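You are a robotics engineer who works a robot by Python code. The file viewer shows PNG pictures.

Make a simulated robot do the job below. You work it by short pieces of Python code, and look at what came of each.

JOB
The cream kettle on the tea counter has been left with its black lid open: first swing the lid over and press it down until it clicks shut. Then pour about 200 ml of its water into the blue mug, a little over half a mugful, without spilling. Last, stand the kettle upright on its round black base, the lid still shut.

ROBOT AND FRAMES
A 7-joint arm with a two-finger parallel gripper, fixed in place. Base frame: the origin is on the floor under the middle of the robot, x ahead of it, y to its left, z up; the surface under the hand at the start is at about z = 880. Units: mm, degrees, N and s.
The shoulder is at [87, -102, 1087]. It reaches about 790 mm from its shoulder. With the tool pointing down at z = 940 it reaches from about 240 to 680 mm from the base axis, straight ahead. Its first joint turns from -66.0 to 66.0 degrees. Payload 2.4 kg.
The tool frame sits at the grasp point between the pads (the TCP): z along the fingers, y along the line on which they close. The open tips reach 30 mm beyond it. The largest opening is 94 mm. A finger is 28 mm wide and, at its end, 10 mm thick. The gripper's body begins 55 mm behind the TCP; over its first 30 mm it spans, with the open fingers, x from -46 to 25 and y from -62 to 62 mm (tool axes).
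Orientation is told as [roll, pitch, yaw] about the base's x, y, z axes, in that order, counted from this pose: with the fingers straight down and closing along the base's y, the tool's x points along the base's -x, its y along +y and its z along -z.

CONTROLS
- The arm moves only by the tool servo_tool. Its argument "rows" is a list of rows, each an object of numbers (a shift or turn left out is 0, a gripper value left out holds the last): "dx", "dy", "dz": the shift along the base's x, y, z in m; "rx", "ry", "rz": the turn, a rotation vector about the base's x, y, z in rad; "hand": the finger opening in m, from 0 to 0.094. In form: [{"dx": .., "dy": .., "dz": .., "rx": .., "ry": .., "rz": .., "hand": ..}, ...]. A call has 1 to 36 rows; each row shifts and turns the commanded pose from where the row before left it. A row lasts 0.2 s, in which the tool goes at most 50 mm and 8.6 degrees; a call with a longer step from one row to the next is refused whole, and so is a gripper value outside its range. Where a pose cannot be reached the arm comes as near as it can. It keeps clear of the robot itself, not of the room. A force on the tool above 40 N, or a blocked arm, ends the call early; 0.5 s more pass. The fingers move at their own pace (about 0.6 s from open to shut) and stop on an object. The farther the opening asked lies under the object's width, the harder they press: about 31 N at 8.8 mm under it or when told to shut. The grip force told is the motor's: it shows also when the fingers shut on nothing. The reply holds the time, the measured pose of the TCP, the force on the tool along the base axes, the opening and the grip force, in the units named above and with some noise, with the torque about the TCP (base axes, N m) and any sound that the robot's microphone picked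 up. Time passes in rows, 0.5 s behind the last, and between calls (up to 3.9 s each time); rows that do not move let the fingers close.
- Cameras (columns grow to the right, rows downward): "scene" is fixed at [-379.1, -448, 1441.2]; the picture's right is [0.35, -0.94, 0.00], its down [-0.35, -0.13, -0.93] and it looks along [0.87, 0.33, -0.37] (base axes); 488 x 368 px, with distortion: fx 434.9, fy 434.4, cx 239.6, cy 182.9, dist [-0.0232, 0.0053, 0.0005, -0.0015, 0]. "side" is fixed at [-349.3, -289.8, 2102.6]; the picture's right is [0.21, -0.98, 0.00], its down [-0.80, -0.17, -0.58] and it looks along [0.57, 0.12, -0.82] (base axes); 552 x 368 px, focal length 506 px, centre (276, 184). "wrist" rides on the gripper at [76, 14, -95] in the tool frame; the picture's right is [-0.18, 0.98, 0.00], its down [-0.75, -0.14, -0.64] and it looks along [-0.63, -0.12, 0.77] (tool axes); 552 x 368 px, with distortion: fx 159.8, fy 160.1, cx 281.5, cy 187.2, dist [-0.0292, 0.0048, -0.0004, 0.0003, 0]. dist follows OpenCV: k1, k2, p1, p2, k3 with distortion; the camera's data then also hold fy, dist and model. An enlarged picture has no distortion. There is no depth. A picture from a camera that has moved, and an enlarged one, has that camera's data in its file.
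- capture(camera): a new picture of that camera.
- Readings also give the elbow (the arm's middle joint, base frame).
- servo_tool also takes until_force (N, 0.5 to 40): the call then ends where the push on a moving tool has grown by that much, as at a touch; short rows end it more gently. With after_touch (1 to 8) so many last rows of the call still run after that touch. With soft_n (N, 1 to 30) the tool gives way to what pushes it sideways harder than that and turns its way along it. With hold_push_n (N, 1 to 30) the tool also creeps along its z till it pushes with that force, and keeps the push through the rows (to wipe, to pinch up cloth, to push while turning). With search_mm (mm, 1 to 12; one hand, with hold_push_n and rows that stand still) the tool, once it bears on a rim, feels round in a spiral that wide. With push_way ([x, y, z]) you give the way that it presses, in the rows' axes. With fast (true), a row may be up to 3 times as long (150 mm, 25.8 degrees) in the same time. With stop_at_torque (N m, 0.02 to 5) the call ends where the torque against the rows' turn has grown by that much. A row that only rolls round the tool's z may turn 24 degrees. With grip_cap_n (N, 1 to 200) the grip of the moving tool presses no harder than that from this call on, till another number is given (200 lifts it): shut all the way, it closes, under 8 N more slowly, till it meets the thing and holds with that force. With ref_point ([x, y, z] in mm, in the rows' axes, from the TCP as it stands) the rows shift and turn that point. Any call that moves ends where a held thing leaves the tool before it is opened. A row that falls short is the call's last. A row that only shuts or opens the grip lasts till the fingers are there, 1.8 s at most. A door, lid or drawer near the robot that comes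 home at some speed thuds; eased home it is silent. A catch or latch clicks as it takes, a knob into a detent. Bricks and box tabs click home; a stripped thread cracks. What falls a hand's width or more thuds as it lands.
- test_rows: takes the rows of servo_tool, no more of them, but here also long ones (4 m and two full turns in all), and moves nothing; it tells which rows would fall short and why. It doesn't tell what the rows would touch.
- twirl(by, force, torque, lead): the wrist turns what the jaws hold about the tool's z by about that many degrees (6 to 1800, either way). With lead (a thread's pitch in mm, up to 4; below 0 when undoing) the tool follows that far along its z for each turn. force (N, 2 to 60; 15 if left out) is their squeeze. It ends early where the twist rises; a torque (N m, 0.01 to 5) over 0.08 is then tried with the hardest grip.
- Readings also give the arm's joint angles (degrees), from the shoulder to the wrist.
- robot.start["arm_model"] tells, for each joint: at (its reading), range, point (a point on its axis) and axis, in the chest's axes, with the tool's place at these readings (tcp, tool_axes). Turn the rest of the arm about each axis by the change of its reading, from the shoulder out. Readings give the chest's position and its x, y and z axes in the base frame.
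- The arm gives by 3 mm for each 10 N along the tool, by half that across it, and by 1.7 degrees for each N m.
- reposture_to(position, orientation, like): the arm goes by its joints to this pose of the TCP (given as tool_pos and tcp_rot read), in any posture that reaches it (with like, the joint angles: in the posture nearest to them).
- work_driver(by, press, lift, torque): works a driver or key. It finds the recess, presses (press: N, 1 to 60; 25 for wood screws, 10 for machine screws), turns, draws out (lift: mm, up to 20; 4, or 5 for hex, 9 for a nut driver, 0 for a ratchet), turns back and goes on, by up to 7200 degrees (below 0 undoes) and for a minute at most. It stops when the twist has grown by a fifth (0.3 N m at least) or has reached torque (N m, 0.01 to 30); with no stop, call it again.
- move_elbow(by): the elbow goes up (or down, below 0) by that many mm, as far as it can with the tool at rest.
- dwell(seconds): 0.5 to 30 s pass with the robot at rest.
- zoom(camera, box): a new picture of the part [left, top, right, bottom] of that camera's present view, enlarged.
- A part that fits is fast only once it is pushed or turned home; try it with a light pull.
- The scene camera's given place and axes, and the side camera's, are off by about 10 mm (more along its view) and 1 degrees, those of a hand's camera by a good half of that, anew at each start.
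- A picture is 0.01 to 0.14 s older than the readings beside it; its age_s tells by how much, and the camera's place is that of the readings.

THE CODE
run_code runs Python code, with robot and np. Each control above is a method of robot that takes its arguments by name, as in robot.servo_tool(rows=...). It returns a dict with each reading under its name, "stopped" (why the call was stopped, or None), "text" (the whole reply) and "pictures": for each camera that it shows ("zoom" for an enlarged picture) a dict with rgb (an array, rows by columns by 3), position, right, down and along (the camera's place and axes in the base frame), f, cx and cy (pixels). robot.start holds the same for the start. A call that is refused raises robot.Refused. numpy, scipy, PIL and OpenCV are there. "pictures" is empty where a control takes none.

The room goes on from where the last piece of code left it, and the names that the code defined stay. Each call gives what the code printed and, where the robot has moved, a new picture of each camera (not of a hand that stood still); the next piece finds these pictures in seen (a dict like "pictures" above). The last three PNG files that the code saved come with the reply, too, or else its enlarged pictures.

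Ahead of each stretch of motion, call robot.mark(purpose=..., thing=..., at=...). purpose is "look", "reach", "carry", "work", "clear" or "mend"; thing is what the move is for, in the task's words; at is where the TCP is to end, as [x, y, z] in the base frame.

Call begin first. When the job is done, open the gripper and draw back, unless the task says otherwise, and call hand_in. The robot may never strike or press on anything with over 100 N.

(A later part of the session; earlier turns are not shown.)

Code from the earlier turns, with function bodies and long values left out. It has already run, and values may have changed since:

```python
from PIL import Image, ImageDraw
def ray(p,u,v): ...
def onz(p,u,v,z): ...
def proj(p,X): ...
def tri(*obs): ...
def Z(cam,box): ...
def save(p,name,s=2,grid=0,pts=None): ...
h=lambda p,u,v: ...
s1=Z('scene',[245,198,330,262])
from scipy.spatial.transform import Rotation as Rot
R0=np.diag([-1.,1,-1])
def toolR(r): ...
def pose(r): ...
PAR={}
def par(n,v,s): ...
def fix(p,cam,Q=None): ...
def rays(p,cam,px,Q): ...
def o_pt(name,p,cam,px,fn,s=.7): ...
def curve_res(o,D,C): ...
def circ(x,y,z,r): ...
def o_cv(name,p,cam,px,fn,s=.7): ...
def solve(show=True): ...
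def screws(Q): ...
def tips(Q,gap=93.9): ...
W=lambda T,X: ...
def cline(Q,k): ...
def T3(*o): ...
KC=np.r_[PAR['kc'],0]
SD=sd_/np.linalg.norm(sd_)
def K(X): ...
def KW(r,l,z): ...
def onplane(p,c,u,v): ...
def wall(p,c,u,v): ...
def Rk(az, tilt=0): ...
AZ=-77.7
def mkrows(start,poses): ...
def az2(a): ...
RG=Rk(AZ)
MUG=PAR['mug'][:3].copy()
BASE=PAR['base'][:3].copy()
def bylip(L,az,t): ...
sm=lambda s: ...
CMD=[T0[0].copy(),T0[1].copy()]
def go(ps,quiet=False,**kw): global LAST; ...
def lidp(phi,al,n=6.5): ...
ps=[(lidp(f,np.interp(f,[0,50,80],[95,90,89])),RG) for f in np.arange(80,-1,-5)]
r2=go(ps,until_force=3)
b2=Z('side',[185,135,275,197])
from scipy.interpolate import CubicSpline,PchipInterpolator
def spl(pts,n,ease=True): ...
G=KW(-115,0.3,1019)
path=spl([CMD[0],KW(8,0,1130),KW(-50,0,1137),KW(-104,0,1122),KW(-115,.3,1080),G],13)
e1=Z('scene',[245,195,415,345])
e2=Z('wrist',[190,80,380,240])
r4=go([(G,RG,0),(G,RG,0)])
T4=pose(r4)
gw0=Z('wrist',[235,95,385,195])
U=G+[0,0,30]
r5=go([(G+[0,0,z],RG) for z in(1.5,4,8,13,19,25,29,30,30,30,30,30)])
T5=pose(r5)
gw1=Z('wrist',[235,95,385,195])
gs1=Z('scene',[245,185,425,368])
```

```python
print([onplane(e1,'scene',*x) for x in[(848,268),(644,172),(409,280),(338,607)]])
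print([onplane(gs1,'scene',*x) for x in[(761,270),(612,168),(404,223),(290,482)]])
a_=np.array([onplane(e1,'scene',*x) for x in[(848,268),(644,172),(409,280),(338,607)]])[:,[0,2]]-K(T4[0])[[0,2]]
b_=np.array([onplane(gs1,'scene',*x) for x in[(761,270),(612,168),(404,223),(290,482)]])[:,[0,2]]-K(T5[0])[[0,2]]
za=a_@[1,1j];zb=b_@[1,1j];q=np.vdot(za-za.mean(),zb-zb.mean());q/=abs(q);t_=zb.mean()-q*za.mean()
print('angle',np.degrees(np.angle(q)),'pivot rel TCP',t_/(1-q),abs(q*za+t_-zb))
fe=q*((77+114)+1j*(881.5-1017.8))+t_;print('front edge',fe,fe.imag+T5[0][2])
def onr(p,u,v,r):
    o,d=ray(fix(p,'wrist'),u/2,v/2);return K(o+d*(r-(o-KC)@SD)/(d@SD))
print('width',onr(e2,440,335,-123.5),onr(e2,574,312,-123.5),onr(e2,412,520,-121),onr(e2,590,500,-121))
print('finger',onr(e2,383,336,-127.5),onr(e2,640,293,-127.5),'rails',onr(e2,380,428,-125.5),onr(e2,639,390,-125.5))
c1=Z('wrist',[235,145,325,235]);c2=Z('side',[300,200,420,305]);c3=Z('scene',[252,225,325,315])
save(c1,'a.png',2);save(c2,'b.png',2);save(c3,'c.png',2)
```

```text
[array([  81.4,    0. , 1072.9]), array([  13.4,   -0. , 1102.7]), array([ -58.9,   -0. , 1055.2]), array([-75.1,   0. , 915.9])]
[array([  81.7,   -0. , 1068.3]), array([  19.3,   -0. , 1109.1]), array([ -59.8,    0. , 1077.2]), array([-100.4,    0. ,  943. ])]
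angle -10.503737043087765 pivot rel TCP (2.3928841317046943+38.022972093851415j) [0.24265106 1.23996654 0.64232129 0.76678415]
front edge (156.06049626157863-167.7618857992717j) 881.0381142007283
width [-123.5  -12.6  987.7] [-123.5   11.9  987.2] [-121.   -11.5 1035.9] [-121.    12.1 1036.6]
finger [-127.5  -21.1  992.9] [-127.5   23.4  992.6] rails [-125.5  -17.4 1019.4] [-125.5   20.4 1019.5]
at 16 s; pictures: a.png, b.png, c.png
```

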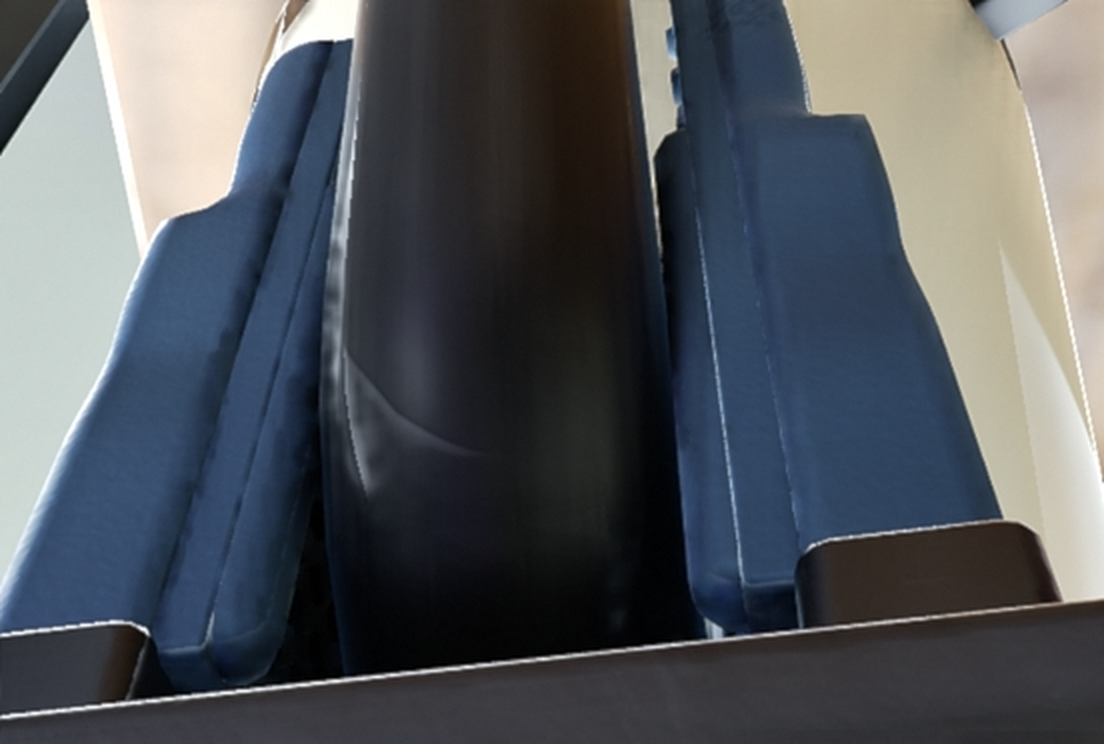

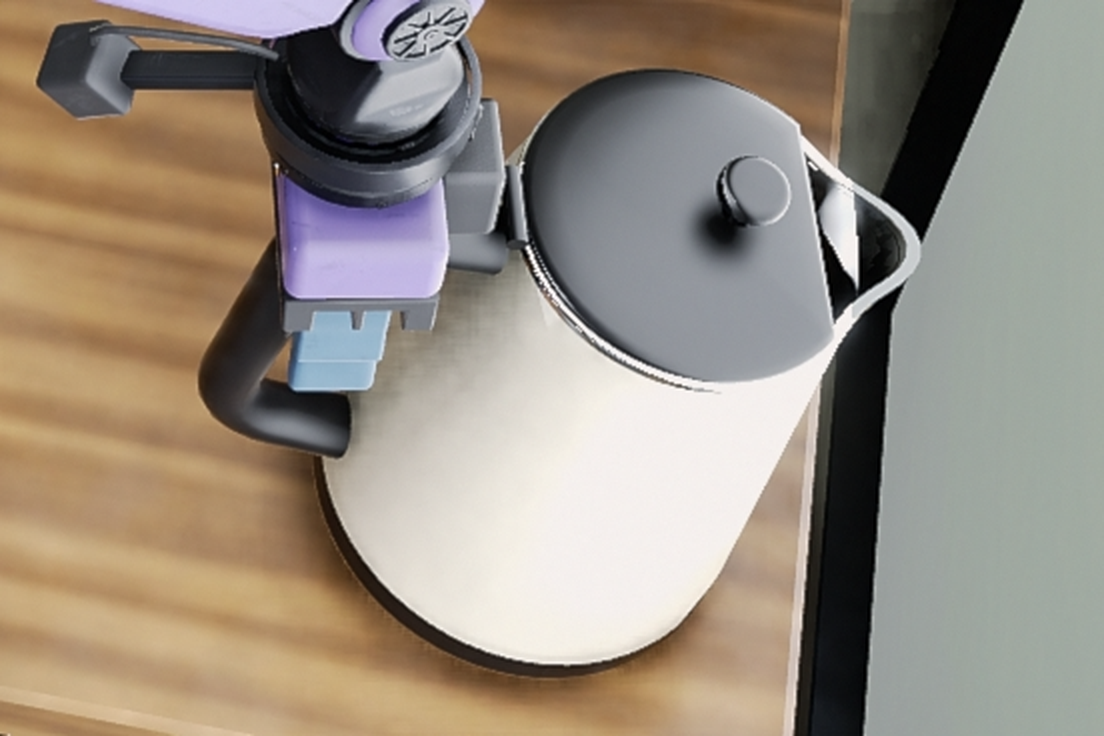

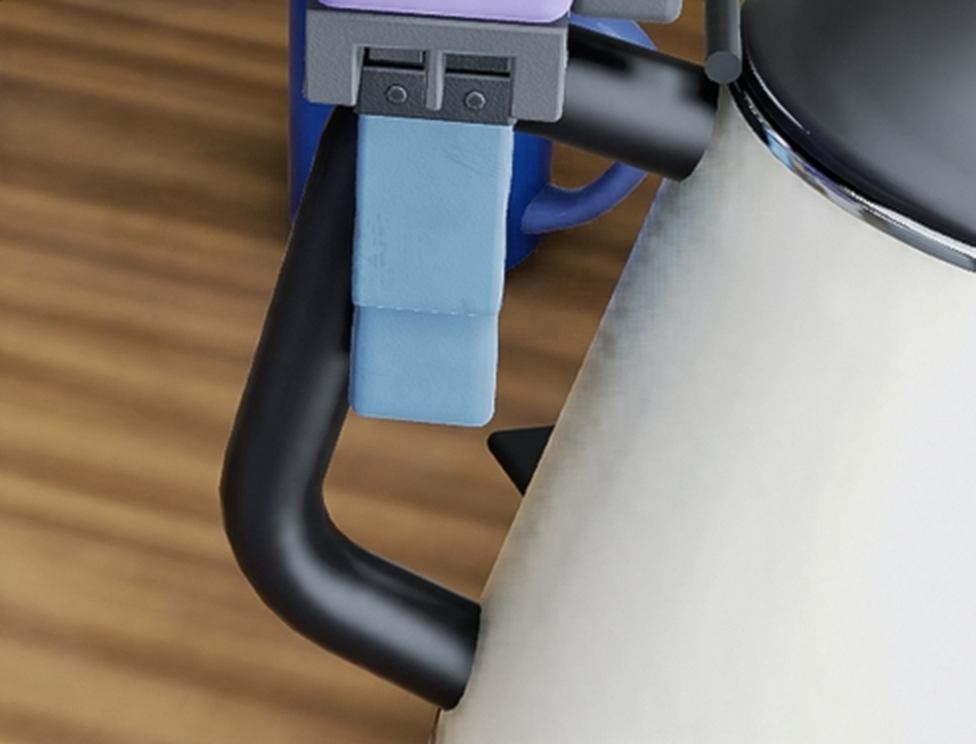

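```python
print([onplane(s1,'scene',*x) for x in[(770,531),(530,500),(458,514),(388,548),(328,601),(297,660)]])
print([onplane(s1,'scene',*x) for x in[(775,697),(540,666),(490,676),(457,708)]])
print('wall',[onplane(e1,'scene',*x) for x in[(397,322),(388,360),(377,410),(360,490)]])
RX=Rot.from_euler('x',90,degrees=True).as_matrix()
def Rs(az,tilt=0,sw=90):
    return Rot.from_euler('z',az,degrees=True).as_matrix()@Rot.from_euler('y',tilt,degrees=True).as_matrix()@Rot.from_euler('x',sw,degrees=True).as_matrix()@R0
print(Rs(AZ).round(2))
def kp(org,az,tilt=0,ref=(0,0,0),grip=(-82,-14,176.5)):
    Rr=Rot.from_euler('ZY',[az,tilt],degrees=True).as_matrix()
    return (np.array(org)+Rr@(np.array(grip)-ref),Rs(az,tilt))
O2=KW(-35,0,881.5);LIP=np.array([80,0,192.])
ps=[(KW(-150,0,1018),RG)]+[(KW(-120,0,1058)-14*Rs(AZ,0,s)[:,2],Rs(AZ,0,s)) for s in(10,30,60,90)]
for azp in(-78,-90):
  for azb in(-55,-40):
    p2=ps+[kp(O2+[0,0,130],AZ,-5),kp([400,-130,1010],azp)]+[kp(MUG+[0,0,z]-15*az2(azp),azp,t,LIP) for z,t in((200,15),(110,45),(45,65),(35,80),(35,95))]+[kp(MUG+[0,0,120]-40*az2(azp),azp,45,LIP),kp([*BASE[:2],950],azb),kp([*BASE[:2],890],azb,-8)]
    print(azp,azb,robot.test_rows(rows=mkrows(CMD,p2))['text'])
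```

```text
[array([ -64.,   -0., 1070.]), array([ -98.6,    0. , 1072. ]), array([-108.9,    0. , 1068.8]), array([-118.8,    0. , 1062.2]), array([-127.3,    0. , 1052.4]), array([-131.6,   -0. , 1041.9])]
[array([ -61.4,   -0. , 1042.3]), array([ -95.8,    0. , 1044.3]), array([-103. ,   -0. , 1041.9]), array([-107.7,    0. , 1035.9])]
wall [array([ -61.9,    0. , 1038.4]), array([ -63.9,    0. , 1022.9]), array([ -66.4,    0. , 1002.1]), array([-70.2,   0. , 968. ])]
[[-0.21  0.    0.98]
 [ 0.98  0.    0.21]
 [ 0.    1.   -0.  ]]
-78 -55 every row is in reach
-78 -40 every row is in reach
-90 -55 every row is in reach
-90 -40 every row is in reach
at 16 s; pictures: scene, wrist, side
```

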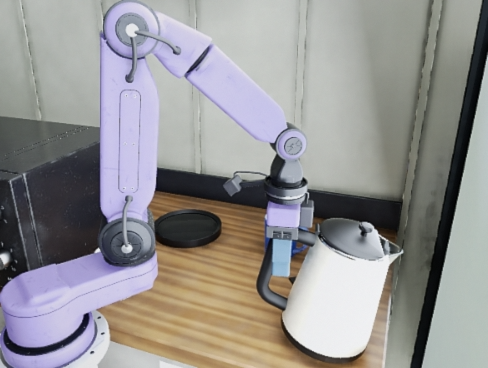

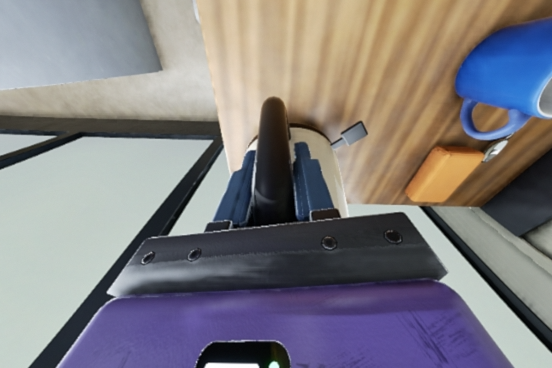

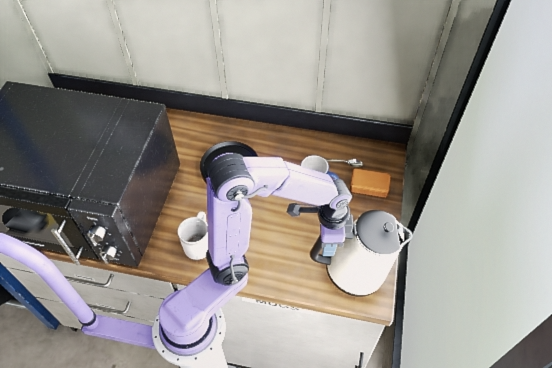

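```python
v0=-153.6+205.8j;ps=[]
for i in range(1,10):
    d=v0*np.exp(1j*np.radians(10.5)*sm(i/9))-v0
    ps.append((U+SD*d.real+[0,0,d.imag*30/31.4],RG))
robot.mark(purpose='mend',thing='cream kettle',at=ps[-1][0].round().tolist())
r6=go(ps+[ps[-1]]*2)
if r6['mean force'][2]>-3.5: r7=go([(CMD[0],RG,50)])
e1=Z('scene',[225,190,415,368]);e2=Z('wrist',[190,80,380,240])
pts=[KW(r-35,0,z) for r,z in((-60,1057),(-100,1058),(-114,1047),(-121,1031),(-123,992),(-125.5,950),(81,1073),(13,1102.5),(-75,916))]
save(fix(e1,'scene'),'a.png',2,0,pts);save(fix(e2,'wrist'),'b.png',2,0,pts)
```

```text
t: 18.4
tool_pos: [239.6, -246.4, 1021.4]
tcp_rot: [0.0, -0.3, -77.5]
wrist_force: [-0.2, 0.3, -5.8]
mean force: [0.2, 0.45, -6.5]
ft_torque: [0.02, 0.09, 0.09]
finger_gap: 28.0
finger_force: 30.8
joint angles: [30.5, 24.2, 0.1, 141.0, -0.1, 38.5, 22.8]
elbow: [128.0, -91.0, 1408.8]
joints allow a turn about the tool's z of: [160.0, -210.0]
chest position: [-0.6, -0.2, 1120.6]
chest axes: [[1.0, 0.0, -0.0001], [0.0, 1.0, 0.0], [0.0001, 0.0, 1.0]] 
cmd [ 240.9 -244.8 1019. ]
at 18 s; pictures: scene, wrist, side, a.png, b.png
```

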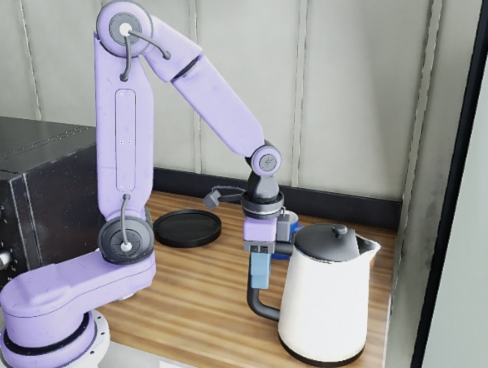

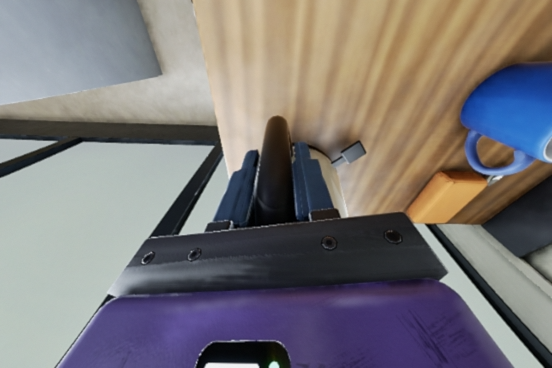

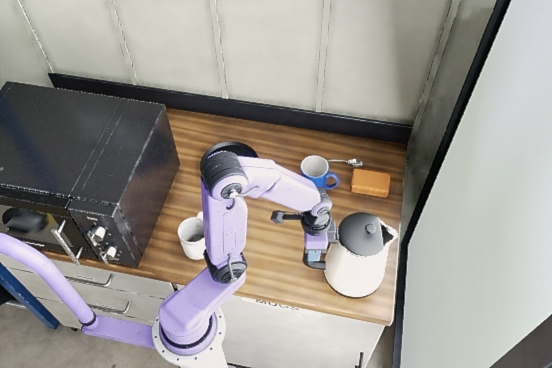

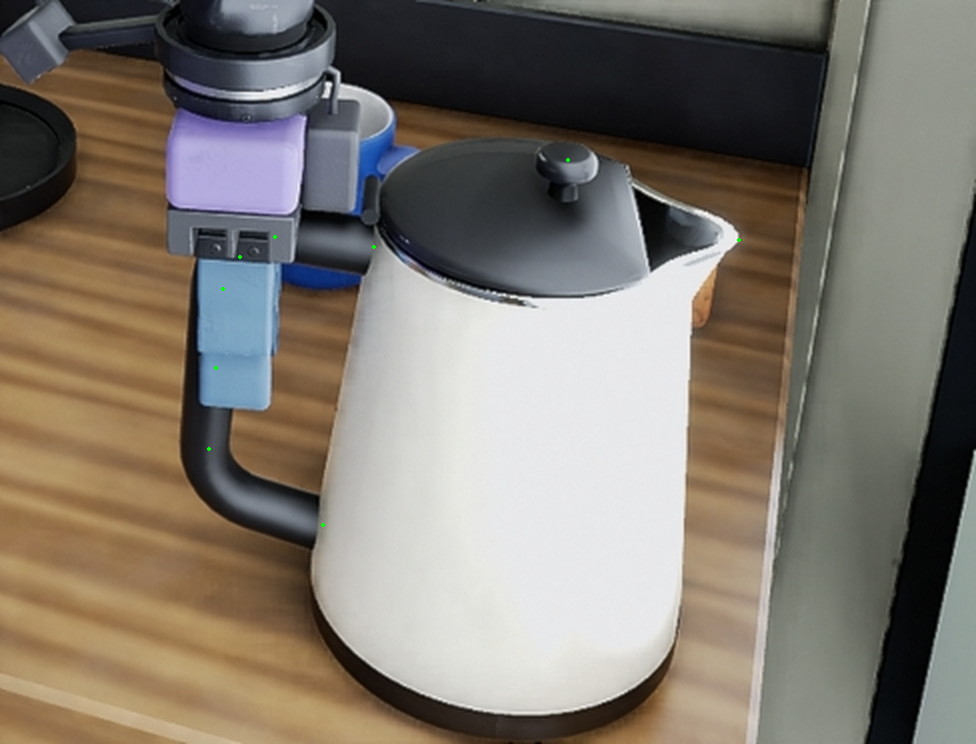

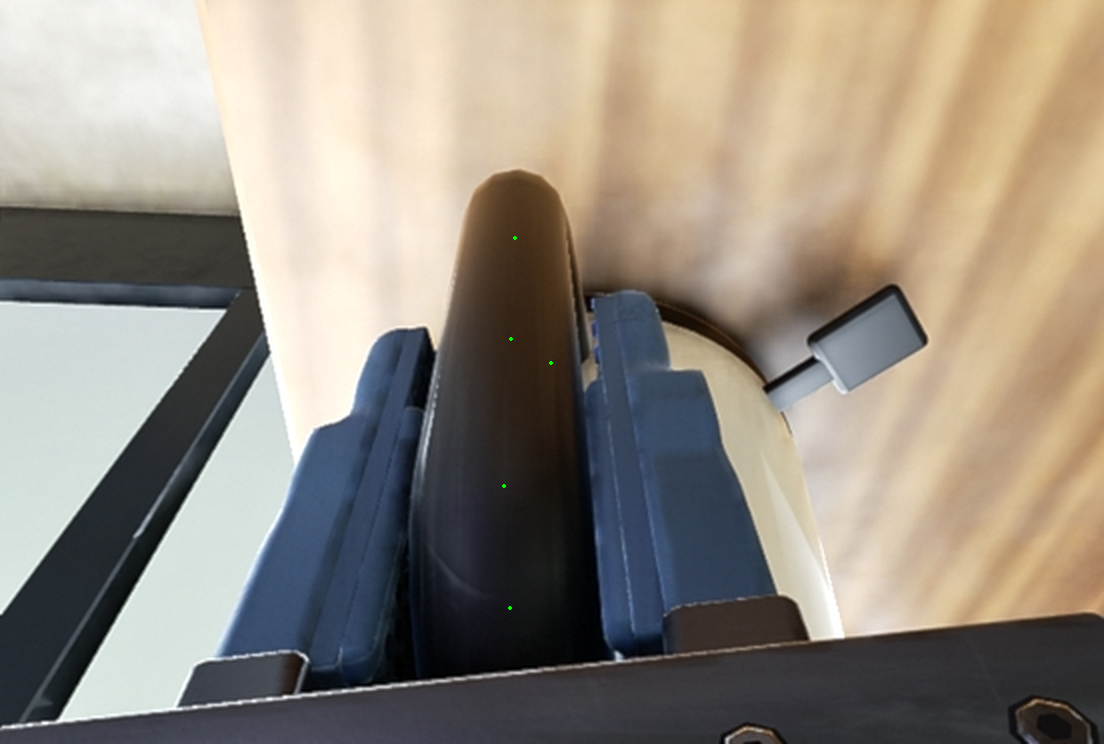

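```python
p=CMD[0].copy()
robot.mark(purpose='mend',thing='cream kettle',at=(p-[0,0,3.5]).round().tolist())
r7=go([(p-[0,0,2],RG),(p-[0,0,3.5],RG),(p-[0,0,3.5],RG,50)])
e1=Z('scene',[225,190,415,368]);e2=Z('wrist',[190,80,380,240]);e3=Z('side',[290,195,410,305])
pts=[KW(r-35,0,z) for r,z in((-60,1057),(-100,1058),(-114,1047),(-121,1031),(-123,992),(-125.5,950),(81,1073),(13,1102.5),(-75,916))]+list(circ(*KW(-35,0,0)[:2],881.5,77.3)[::8])
save(fix(e1,'scene'),'a.png',2,0,pts);save(fix(e2,'wrist'),'b.png',2,0,pts);save(fix(e3,'side'),'c.png',2,0,pts)
```

```text
t: 19.3
tool_pos: [241.6, -246.6, 1017.4]
tcp_rot: [0.0, -0.4, -77.5]
wrist_force: [0.2, 1.2, 3.8]
ft_torque: [-0.16, -0.05, -0.01]
finger_gap: 49.9
finger_force: 0.0
joint angles: [30.5, 24.2, 1.0, 141.1, -0.3, 37.5, 23.0]
elbow: [132.0, -98.8, 1410.3]
joints allow a turn about the tool's z of: [160.0, -210.0]
chest position: [-0.7, -0.1, 1120.6]
chest axes: [[1.0, 0.0, 0.0], [0.0, 1.0, -0.0001], [0.0, 0.0001, 1.0]] 
cmd [ 240.9 -244.8 1015.5]
at 19 s; pictures: scene, wrist, side, a.png, b.png, c.png
```

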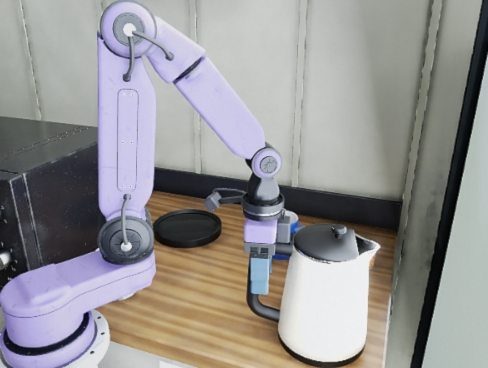

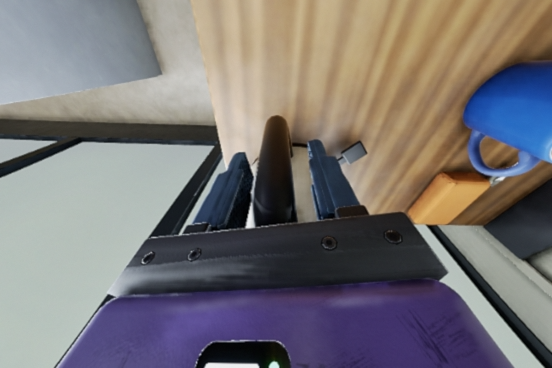

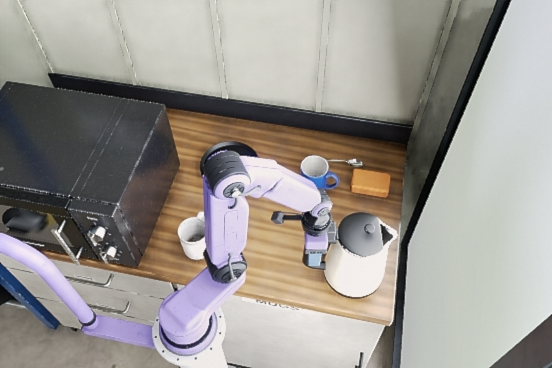

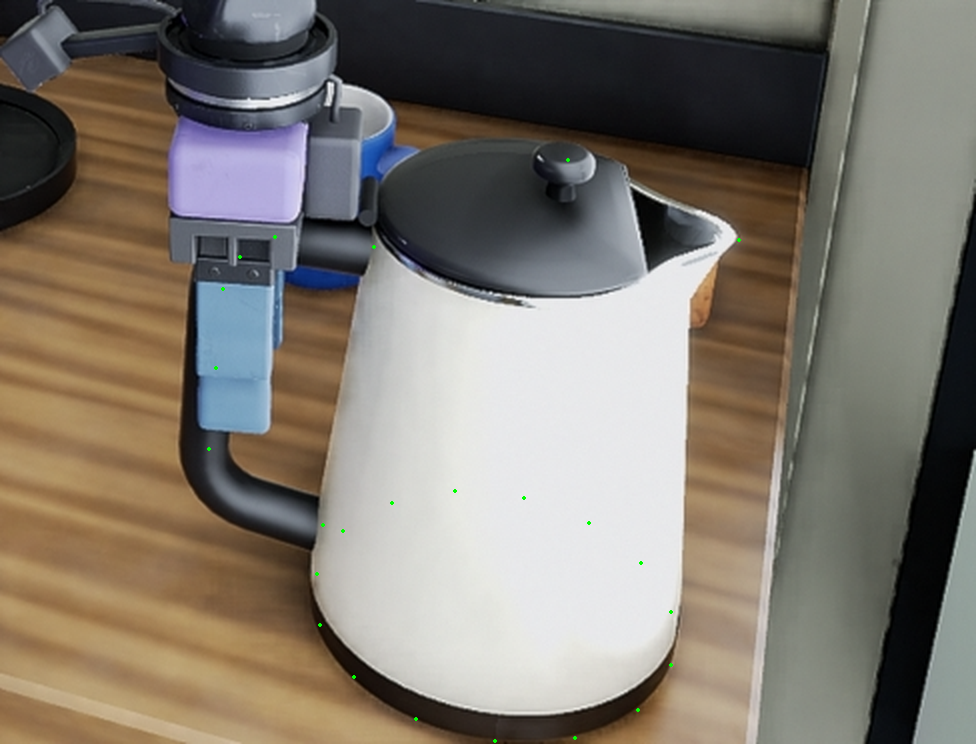

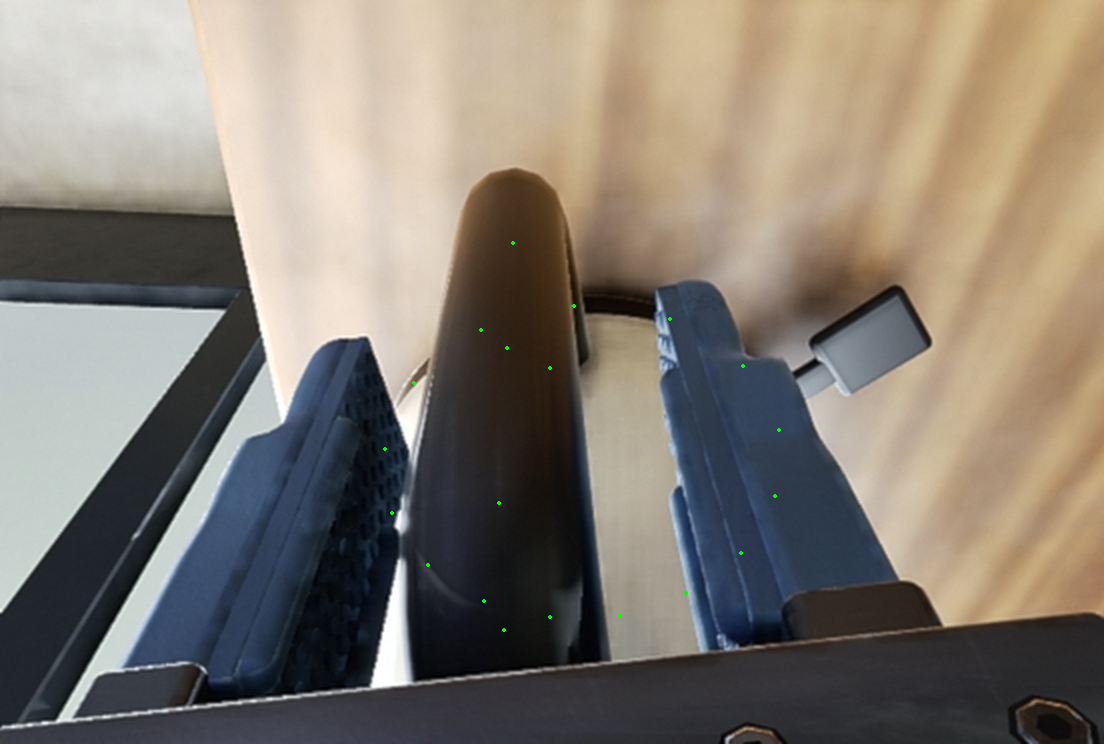

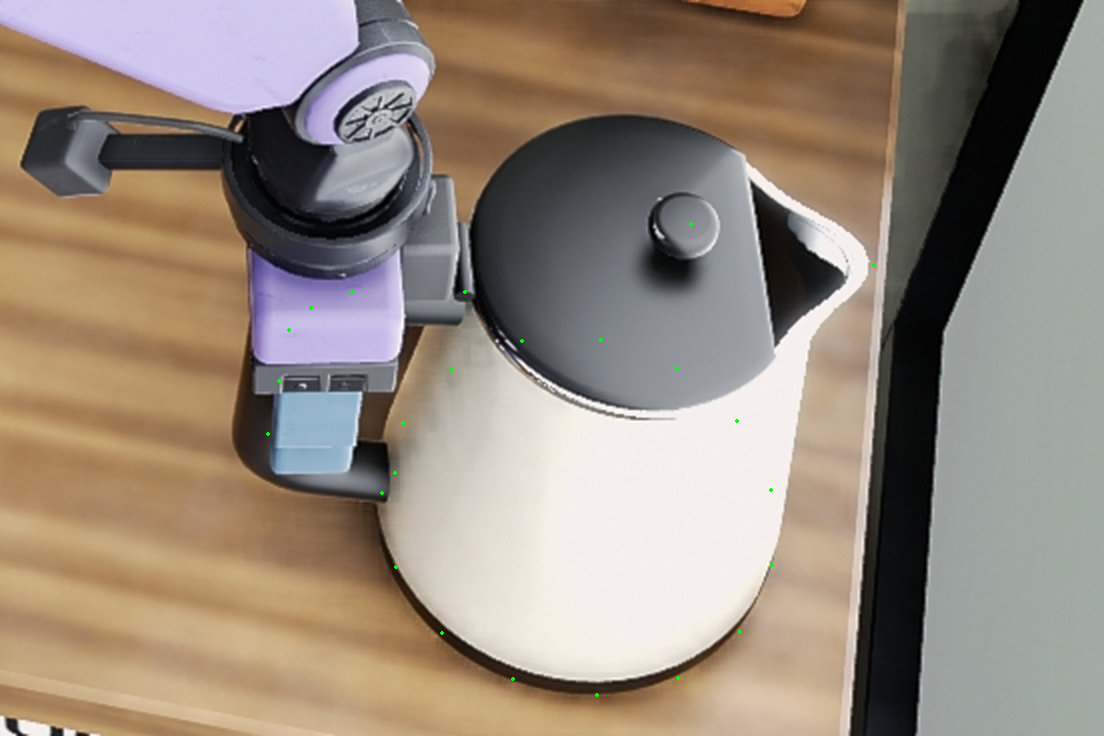

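```python
KC=KW(-36.3,0.7,0)
ZB=1059;p0=K(CMD[0]);ps=[];n=20
for i in range(1,n+1):
    sw=90*(lambda s:.4*s+.6*sm(s))(np.clip((i-4)/(n-4),0,1));R=Rs(AZ,0,sw)
    dep=(p0[2]-ZB)+(14-(p0[2]-ZB))*sm(i/7)
    r_=p0[0]+(-83.5-p0[0])*sm((i-1)/7)
    ps.append((KW(r_,0,ZB)-dep*R[:,2],R,50-6*sm((i-14)/6)))
print(robot.test_rows(rows=mkrows(CMD,ps))['text'])
robot.mark(purpose='mend',thing='handle of the kettle',at=ps[-1][0].round().tolist())
r8=go(ps+[ps[-1]]*2);print(K(r8['tool_pos']))
e1=Z('scene',[215,200,400,350]);e2=Z('wrist',[190,80,380,240]);e3=Z('side',[280,200,400,300])
pts=[KW(r,0,z) for r,z in((-60,1059),(-68,1059),(-96,1059),(-114,1047),(-121,1031),(-123,992),(-125.5,950),(81,1073),(13,1102.5),(-75,916))]
save(fix(e1,'scene'),'a.png',2,0,pts);save(fix(e2,'wrist'),'b.png',2,0,pts);save(fix(e3,'side'),'c.png',2,0,pts)
```

```text
every row is in reach
t: 23.9
tool_pos: [233.9, -277.6, 1060.5]
tcp_rot: [89.9, 0.1, -77.7]
wrist_force: [0.3, -0.2, -0.5]
mean force: [0.1, -0.44, 0.11]
ft_torque: [0.02, 0.02, -0.03]
finger_gap: 45.7
finger_force: 0.0
joint angles: [39.7, 65.2, 39.7, 138.1, 62.8, 90.9, -87.9]
elbow: [48.4, -285.7, 1327.0]
joints allow a turn about the tool's z of: [260.0, -90.0]
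chest position: [-0.7, -0.2, 1120.6]
chest axes: [[1.0, 0.0, 0.0], [0.0, 1.0, 0.0], [0.0, 0.0, 1.0]] 
cmd [ 234.1 -277.1 1059. ]
[ -83.   -14.3 1060.5]
at 24 s; pictures: scene, wrist, side, a.png, b.png, c.png
```

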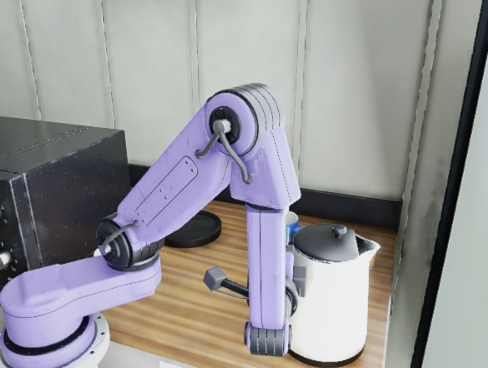

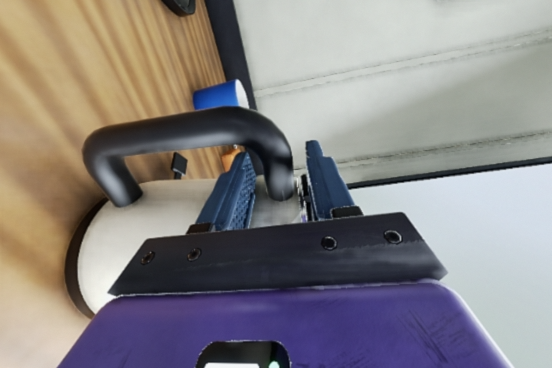

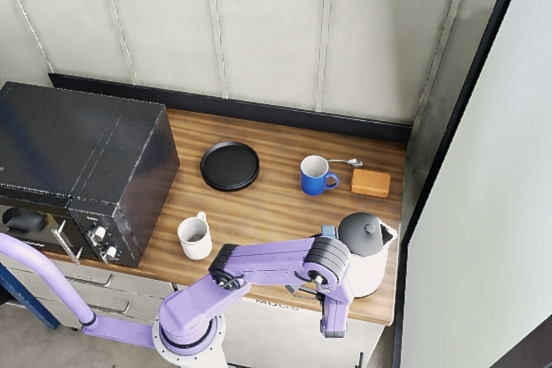

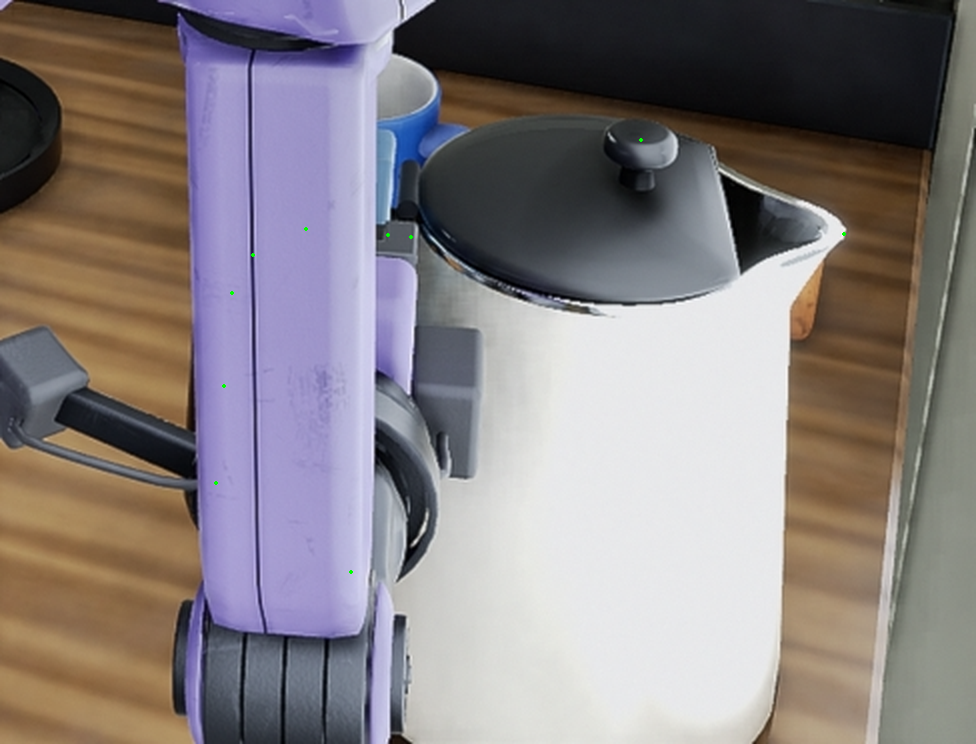

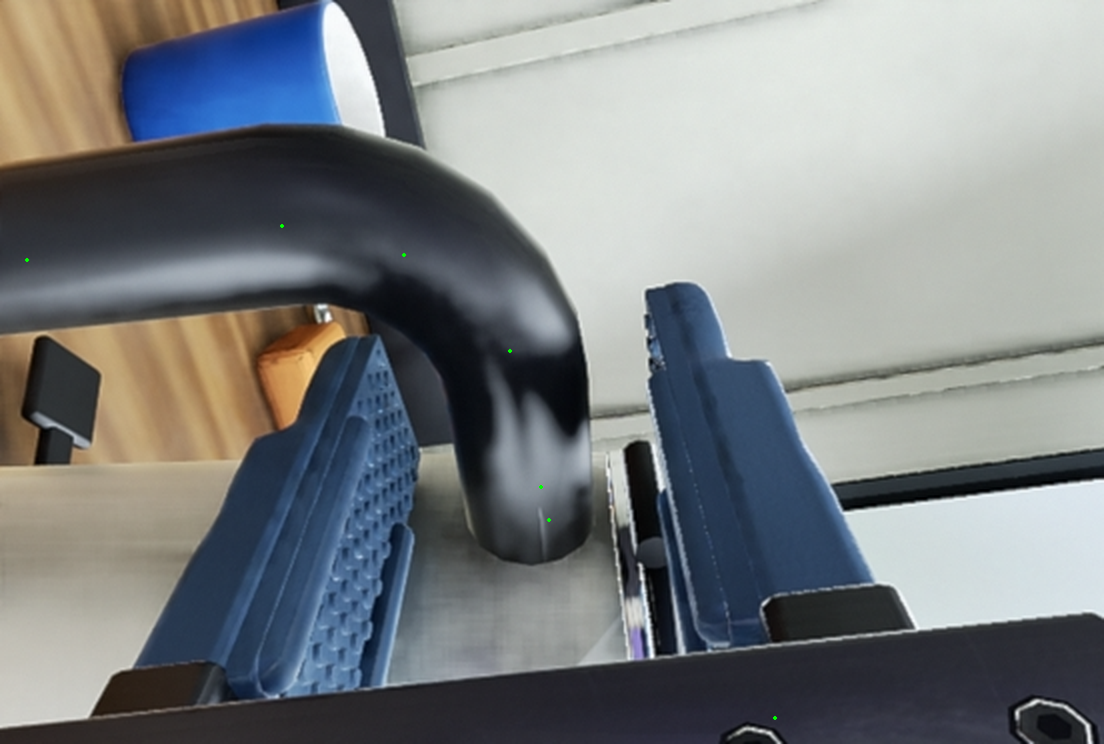

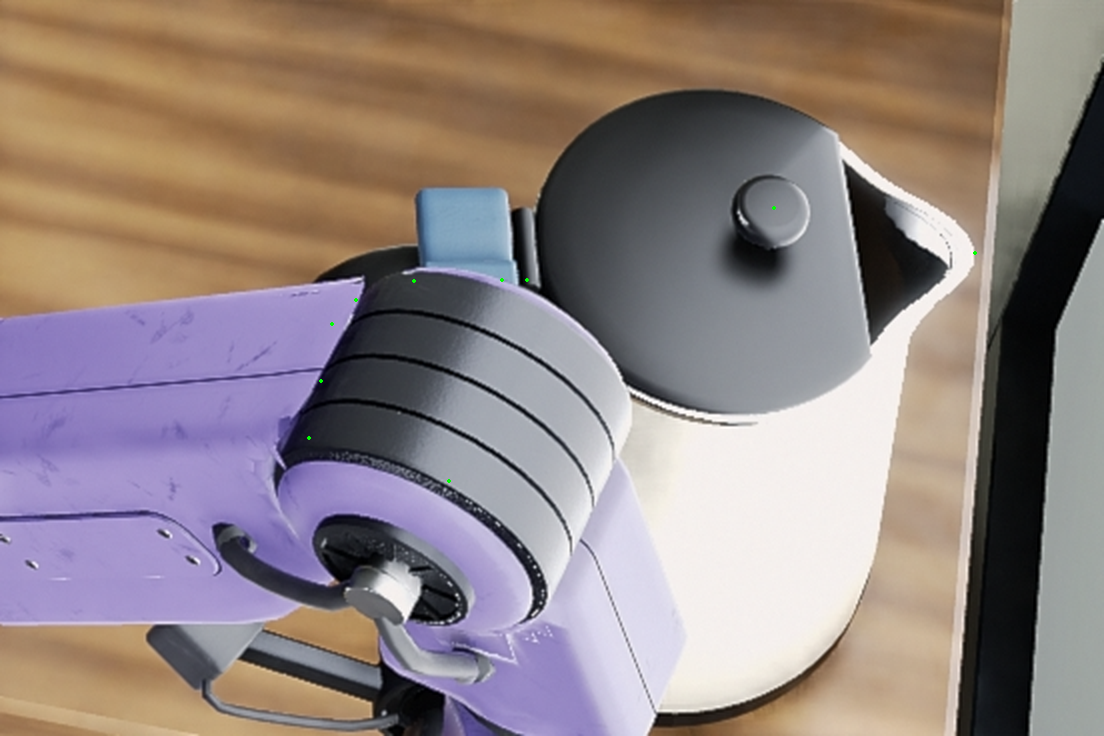

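```python
m0=Z('side',[285,150,365,205]);mg8=e2
G2=KW(-83,-13.5,1057.5);R2=Rs(AZ)
robot.mark(purpose='reach',thing='handle of the kettle',at=G2.round().tolist())
r9=go([(G2,R2,36),(G2,R2,0),(G2,R2,0),(G2,R2,0)])
T9=pose(r9);HB=[60,85,340,325];hw0=Z('wrist',HB);hc0=Z('wrist',[215,95,345,215])
U=G2+[0,0,35]
robot.mark(purpose='carry',thing='cream kettle',at=U.round().tolist())
r10=go([(G2+[0,0,z],R2) for z in(1.5,4,8,14,21,28,33,35,35,35,35,35)])
T10=pose(r10);hw1=Z('wrist',HB);hc1=Z('wrist',[215,95,345,215]);e1=Z('scene',[235,190,415,368])
Image.fromarray(np.vstack([np.hstack([hw0['rgb'],hw1['rgb']]),np.hstack([hc0['rgb'],hc1['rgb']])])).save('a.png');save(e1,'b.png',2)
```

```text
t: 25.0
tool_pos: [235.7, -279.7, 1058.7]
tcp_rot: [90.2, 1.2, -77.7]
wrist_force: [-0.9, -0.9, 4.8]
mean force: [-0.13, -0.3, 3.96]
ft_torque: [0.58, 0.06, 0.04]
finger_gap: 25.1
finger_force: 30.6
joint angles: [39.7, 64.9, 40.1, 137.9, 63.1, 91.1, -87.0]
elbow: [51.5, -286.8, 1328.9]
joints allow a turn about the tool's z of: [260.0, -90.0]
chest position: [-0.7, -0.2, 1120.6]
chest axes: [[1.0, 0.0, 0.0], [0.0, 1.0, 0.0], [0.0, 0.0, 1.0]] 
cmd [ 234.7 -277.5 1057.5]
t: 27.5
tool_pos: [234.3, -279.0, 1092.2]
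tcp_rot: [90.1, 0.2, -77.3]
wrist_force: [-0.9, -0.2, -14.2]
mean force: [0.15, 0.27, -13.84]
ft_torque: [0.85, 0.4, 0.01]
finger_gap: 25.0
finger_force: 30.9
joint angles: [39.9, 64.5, 31.9, 139.2, 63.2, 94.1, -81.8]
elbow: [58.5, -255.8, 1351.0]
joints allow a turn about the tool's z of: [260.0, -100.0]
chest position: [-0.6, -0.3, 1120.6]
chest axes: [[1.0, 0.0, -0.0001], [0.0, 1.0, 0.0001], [0.0001, -0.0001, 1.0]] 
cmd [ 234.7 -277.5 1092.5]
at 28 s; pictures: scene, wrist, side, a.png, b.png
```

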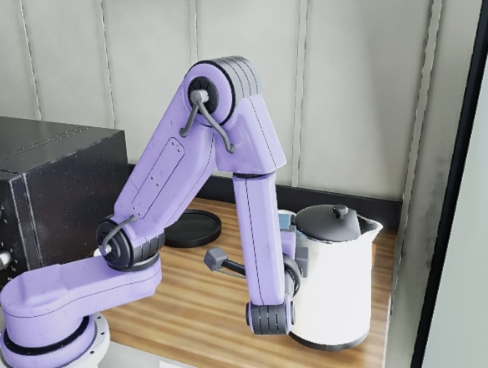

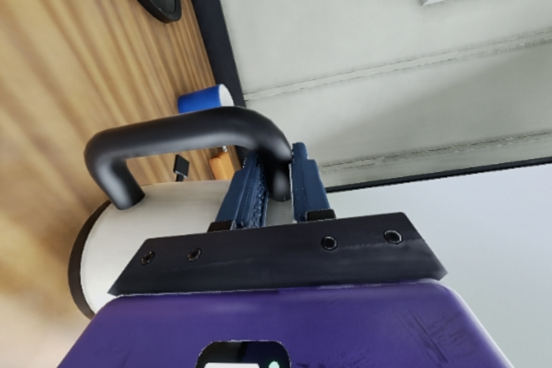

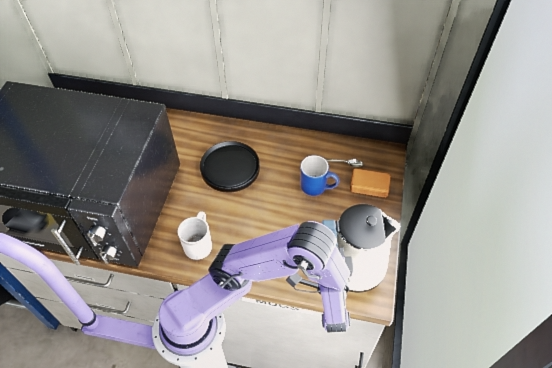

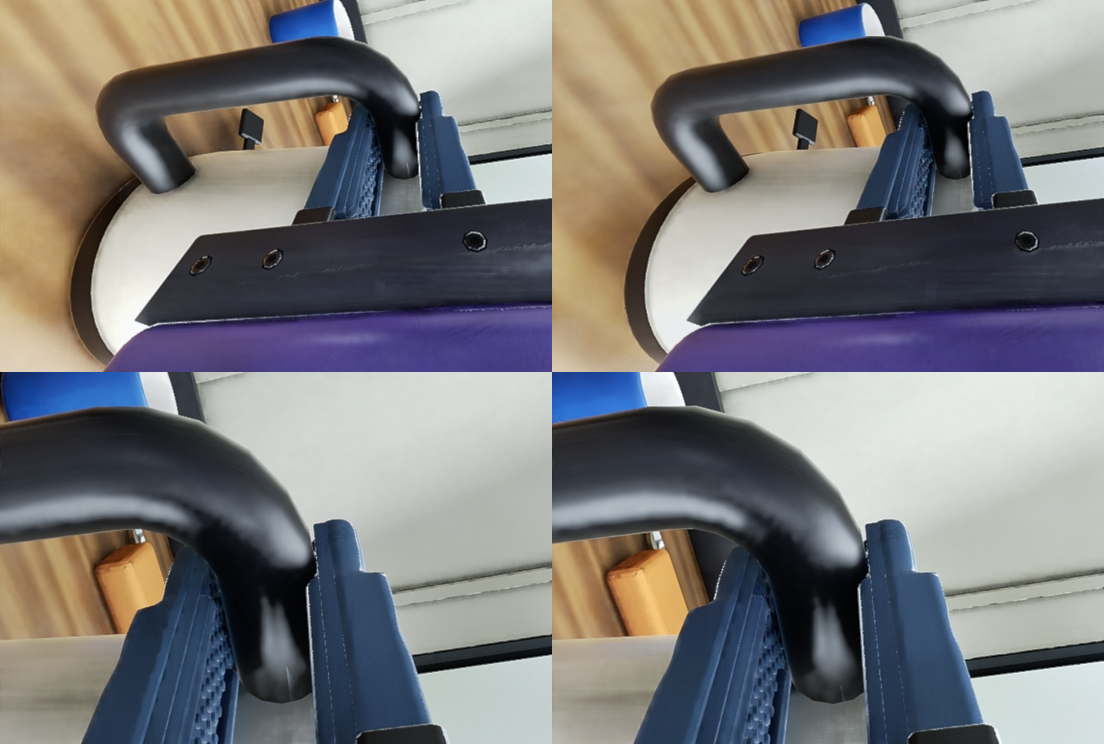

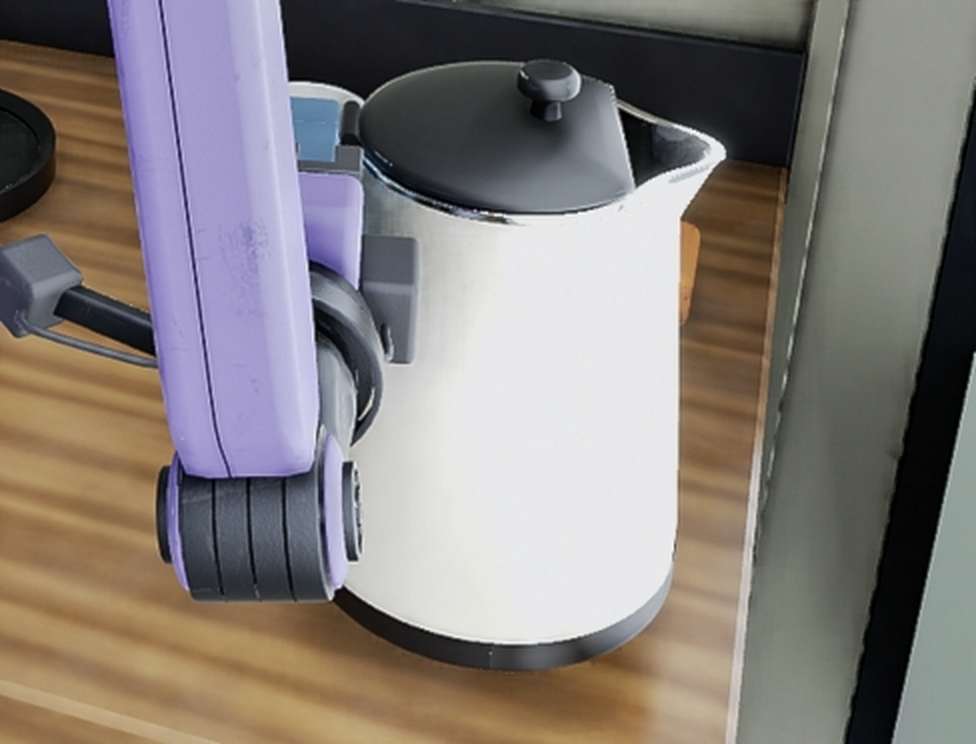

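```python
Rz=lambda az,t=0:Rot.from_euler('ZY',[az,t],degrees=True).as_matrix()
KR=T9[1].T@Rz(AZ);KP=T9[1].T@(KC+[0,0,881.5]-T9[0])
def kpose(T): return T[0]+T[1]@KP,T[1]@KR
def tool_for(X,ref,az,t):
    Rk_=Rz(az,t);R=Rk_@KR.T;return (np.array(X)-Rk_@np.array(ref,float)-R@KP,R)
LIP=np.array([81,0,191.5])
feat=np.array([LIP,[13,0,221],[-75,0,34.5],[-60,0,175.5],[-62.7,-13.7,195.5]]+list(circ(0,0,0,77.3)[::8])+list(circ(0,0,13.5,78)[::8]))
e3=Z('side',[300,190,420,300])
for p_,c_,n_ in((e1,'scene','a'),(e3,'side','b'),(hw1,'wrist','c')): save(fix(p_,c_),n_+'.png',2,0,W(kpose(T10),feat))
cloud=np.vstack([circ(0,0,z,78.5-max(0,z-13)/180*19.5)[::3] for z in np.linspace(0,193,20)]+[circ(0,0,0,r)[::4] for r in(20,40,60)]+[np.linspace([63,0,160],LIP,6),[[13,0,227]],[[-135,0,60],[-110,0,28]],[r*az2(120)+[0,0,18] for r in(90,105,125)]])
def clear(T):
    X=W(kpose(T),cloud)
    def cyl(c,r,z): a=np.maximum(np.linalg.norm(X[:,:2]-c,axis=1)-r,0);b=np.maximum(X[:,2]-z,0);return np.hypot(a,b).min()
    return np.array([min(cyl(MUG[:2],41,976),cyl(MUG[:2]+[-10,-55],18,962)),cyl(BASE[:2],90,902),X[:,2].min()-881.5,200-X[:,1].max()]).round()
AZP=-90;L0=W(kpose(CMD),LIP);eu=Rot.from_matrix(kpose(CMD)[1]).as_euler('ZYX',degrees=True);print(L0,eu)
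LP=MUG[:2]-12*az2(AZP)[:2]
way=[[*L0,eu[0],eu[1]],[330,-425,1180,-79,0],[440,-365,1215,-84,4],[505,-265,1200,-89,14],[LP[0],-205,1135,AZP,28],[*LP,1052,AZP,45]]
pa=spl(way,26);ps=[tool_for(w[:3],LIP,w[3],w[4]) for w in pa]
for w,p in zip(pa,ps): print(w.round(),p[0].round(),clear(p))
print(robot.test_rows(rows=mkrows(CMD,ps))['text'])
```

```text
[ 281.74061759 -432.26452613 1110.13587264] [-77.69581061  -1.19999269  -0.20004387]
[ 285. -432. 1118.  -78.   -1.] [ 238. -277. 1100.] [128. 278.  42. 424.]
[ 290. -432. 1128.  -78.   -1.] [ 244. -277. 1111.] [122. 277.  52. 423.]
[ 297. -431. 1141.  -78.   -1.] [ 251. -276. 1124.] [115. 275.  65. 422.]
[ 306. -430. 1155.  -78.   -1.] [ 260. -274. 1138.] [107. 274.  80. 420.]
[ 316. -428. 1168.  -79.   -0.] [ 271. -272. 1153.] [ 97. 272.  94. 417.]
[ 329. -425. 1179.  -79.   -0.] [ 285. -269. 1165.] [ 87. 269. 106. 413.]
[ 344. -421. 1188.  -79.    0.] [ 302. -264. 1175.] [ 76. 263. 115. 408.]
[ 364. -413. 1197.  -80.    1.] [ 324. -256. 1185.] [ 65. 255. 124. 398.]
[ 386. -402. 1205.  -81.    2.] [ 349. -244. 1195.] [ 61. 245. 132. 385.]
[ 409. -388. 1211.  -82.    2.] [ 374. -229. 1203.] [ 58. 235. 138. 369.]
[ 430. -373. 1214.  -83.    3.] [ 399. -214. 1210.] [ 54. 224. 142. 351.]
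[ 448. -357. 1215.  -85.    5.] [ 420. -197. 1214.] [ 55. 207. 143. 332.]
[ 466. -336. 1213.  -86.    6.] [ 441. -175. 1217.] [ 54. 187. 142. 308.]
[ 482. -312. 1210.  -87.    8.] [ 461. -151. 1220.] [ 50. 170. 140. 280.]
[ 496. -289. 1206.  -88.   11.] [ 478. -128. 1223.] [ 43. 157. 137. 252.]
[ 504. -267. 1201.  -89.   14.] [ 488. -107. 1225.] [ 39. 152. 134. 227.]
[ 509. -248. 1191.  -89.   17.] [ 494.  -89. 1224.] [ 32. 145. 127. 203.]
[ 513. -228. 1174.  -90.   20.] [ 499.  -72. 1217.] [ 20. 129. 114. 180.]
[ 516. -213. 1154.  -90.   24.] [ 503.  -60. 1207.] [ 32. 110.  99. 162.]
[ 517. -205. 1135.  -90.   28.] [ 504.  -56. 1198.] [ 45.  92.  85. 152.]
[ 517. -201. 1117.  -90.   32.] [ 504.  -56. 1190.] [ 51.  77.  74. 148.]
[ 517. -198. 1101.  -90.   35.] [ 504.  -58. 1182.] [ 54.  63.  64. 146.]
[ 517. -196. 1085.  -90.   38.] [ 504.  -61. 1174.] [ 54.  50.  55. 145.]
[ 517. -195. 1071.  -90.   41.] [ 504.  -64. 1167.] [ 52.  39.  47. 144.]
[ 517. -195. 1060.  -90.   43.] [ 504.  -68. 1161.] [ 50.  30.  41. 144.]
[ 517. -195. 1052.  -90.   45.] [ 504.  -70. 1156.] [ 47.  25.  37. 144.]
every row is in reach
at 28 s; pictures: scene, wrist, side, a.png, b.png, c.png
```

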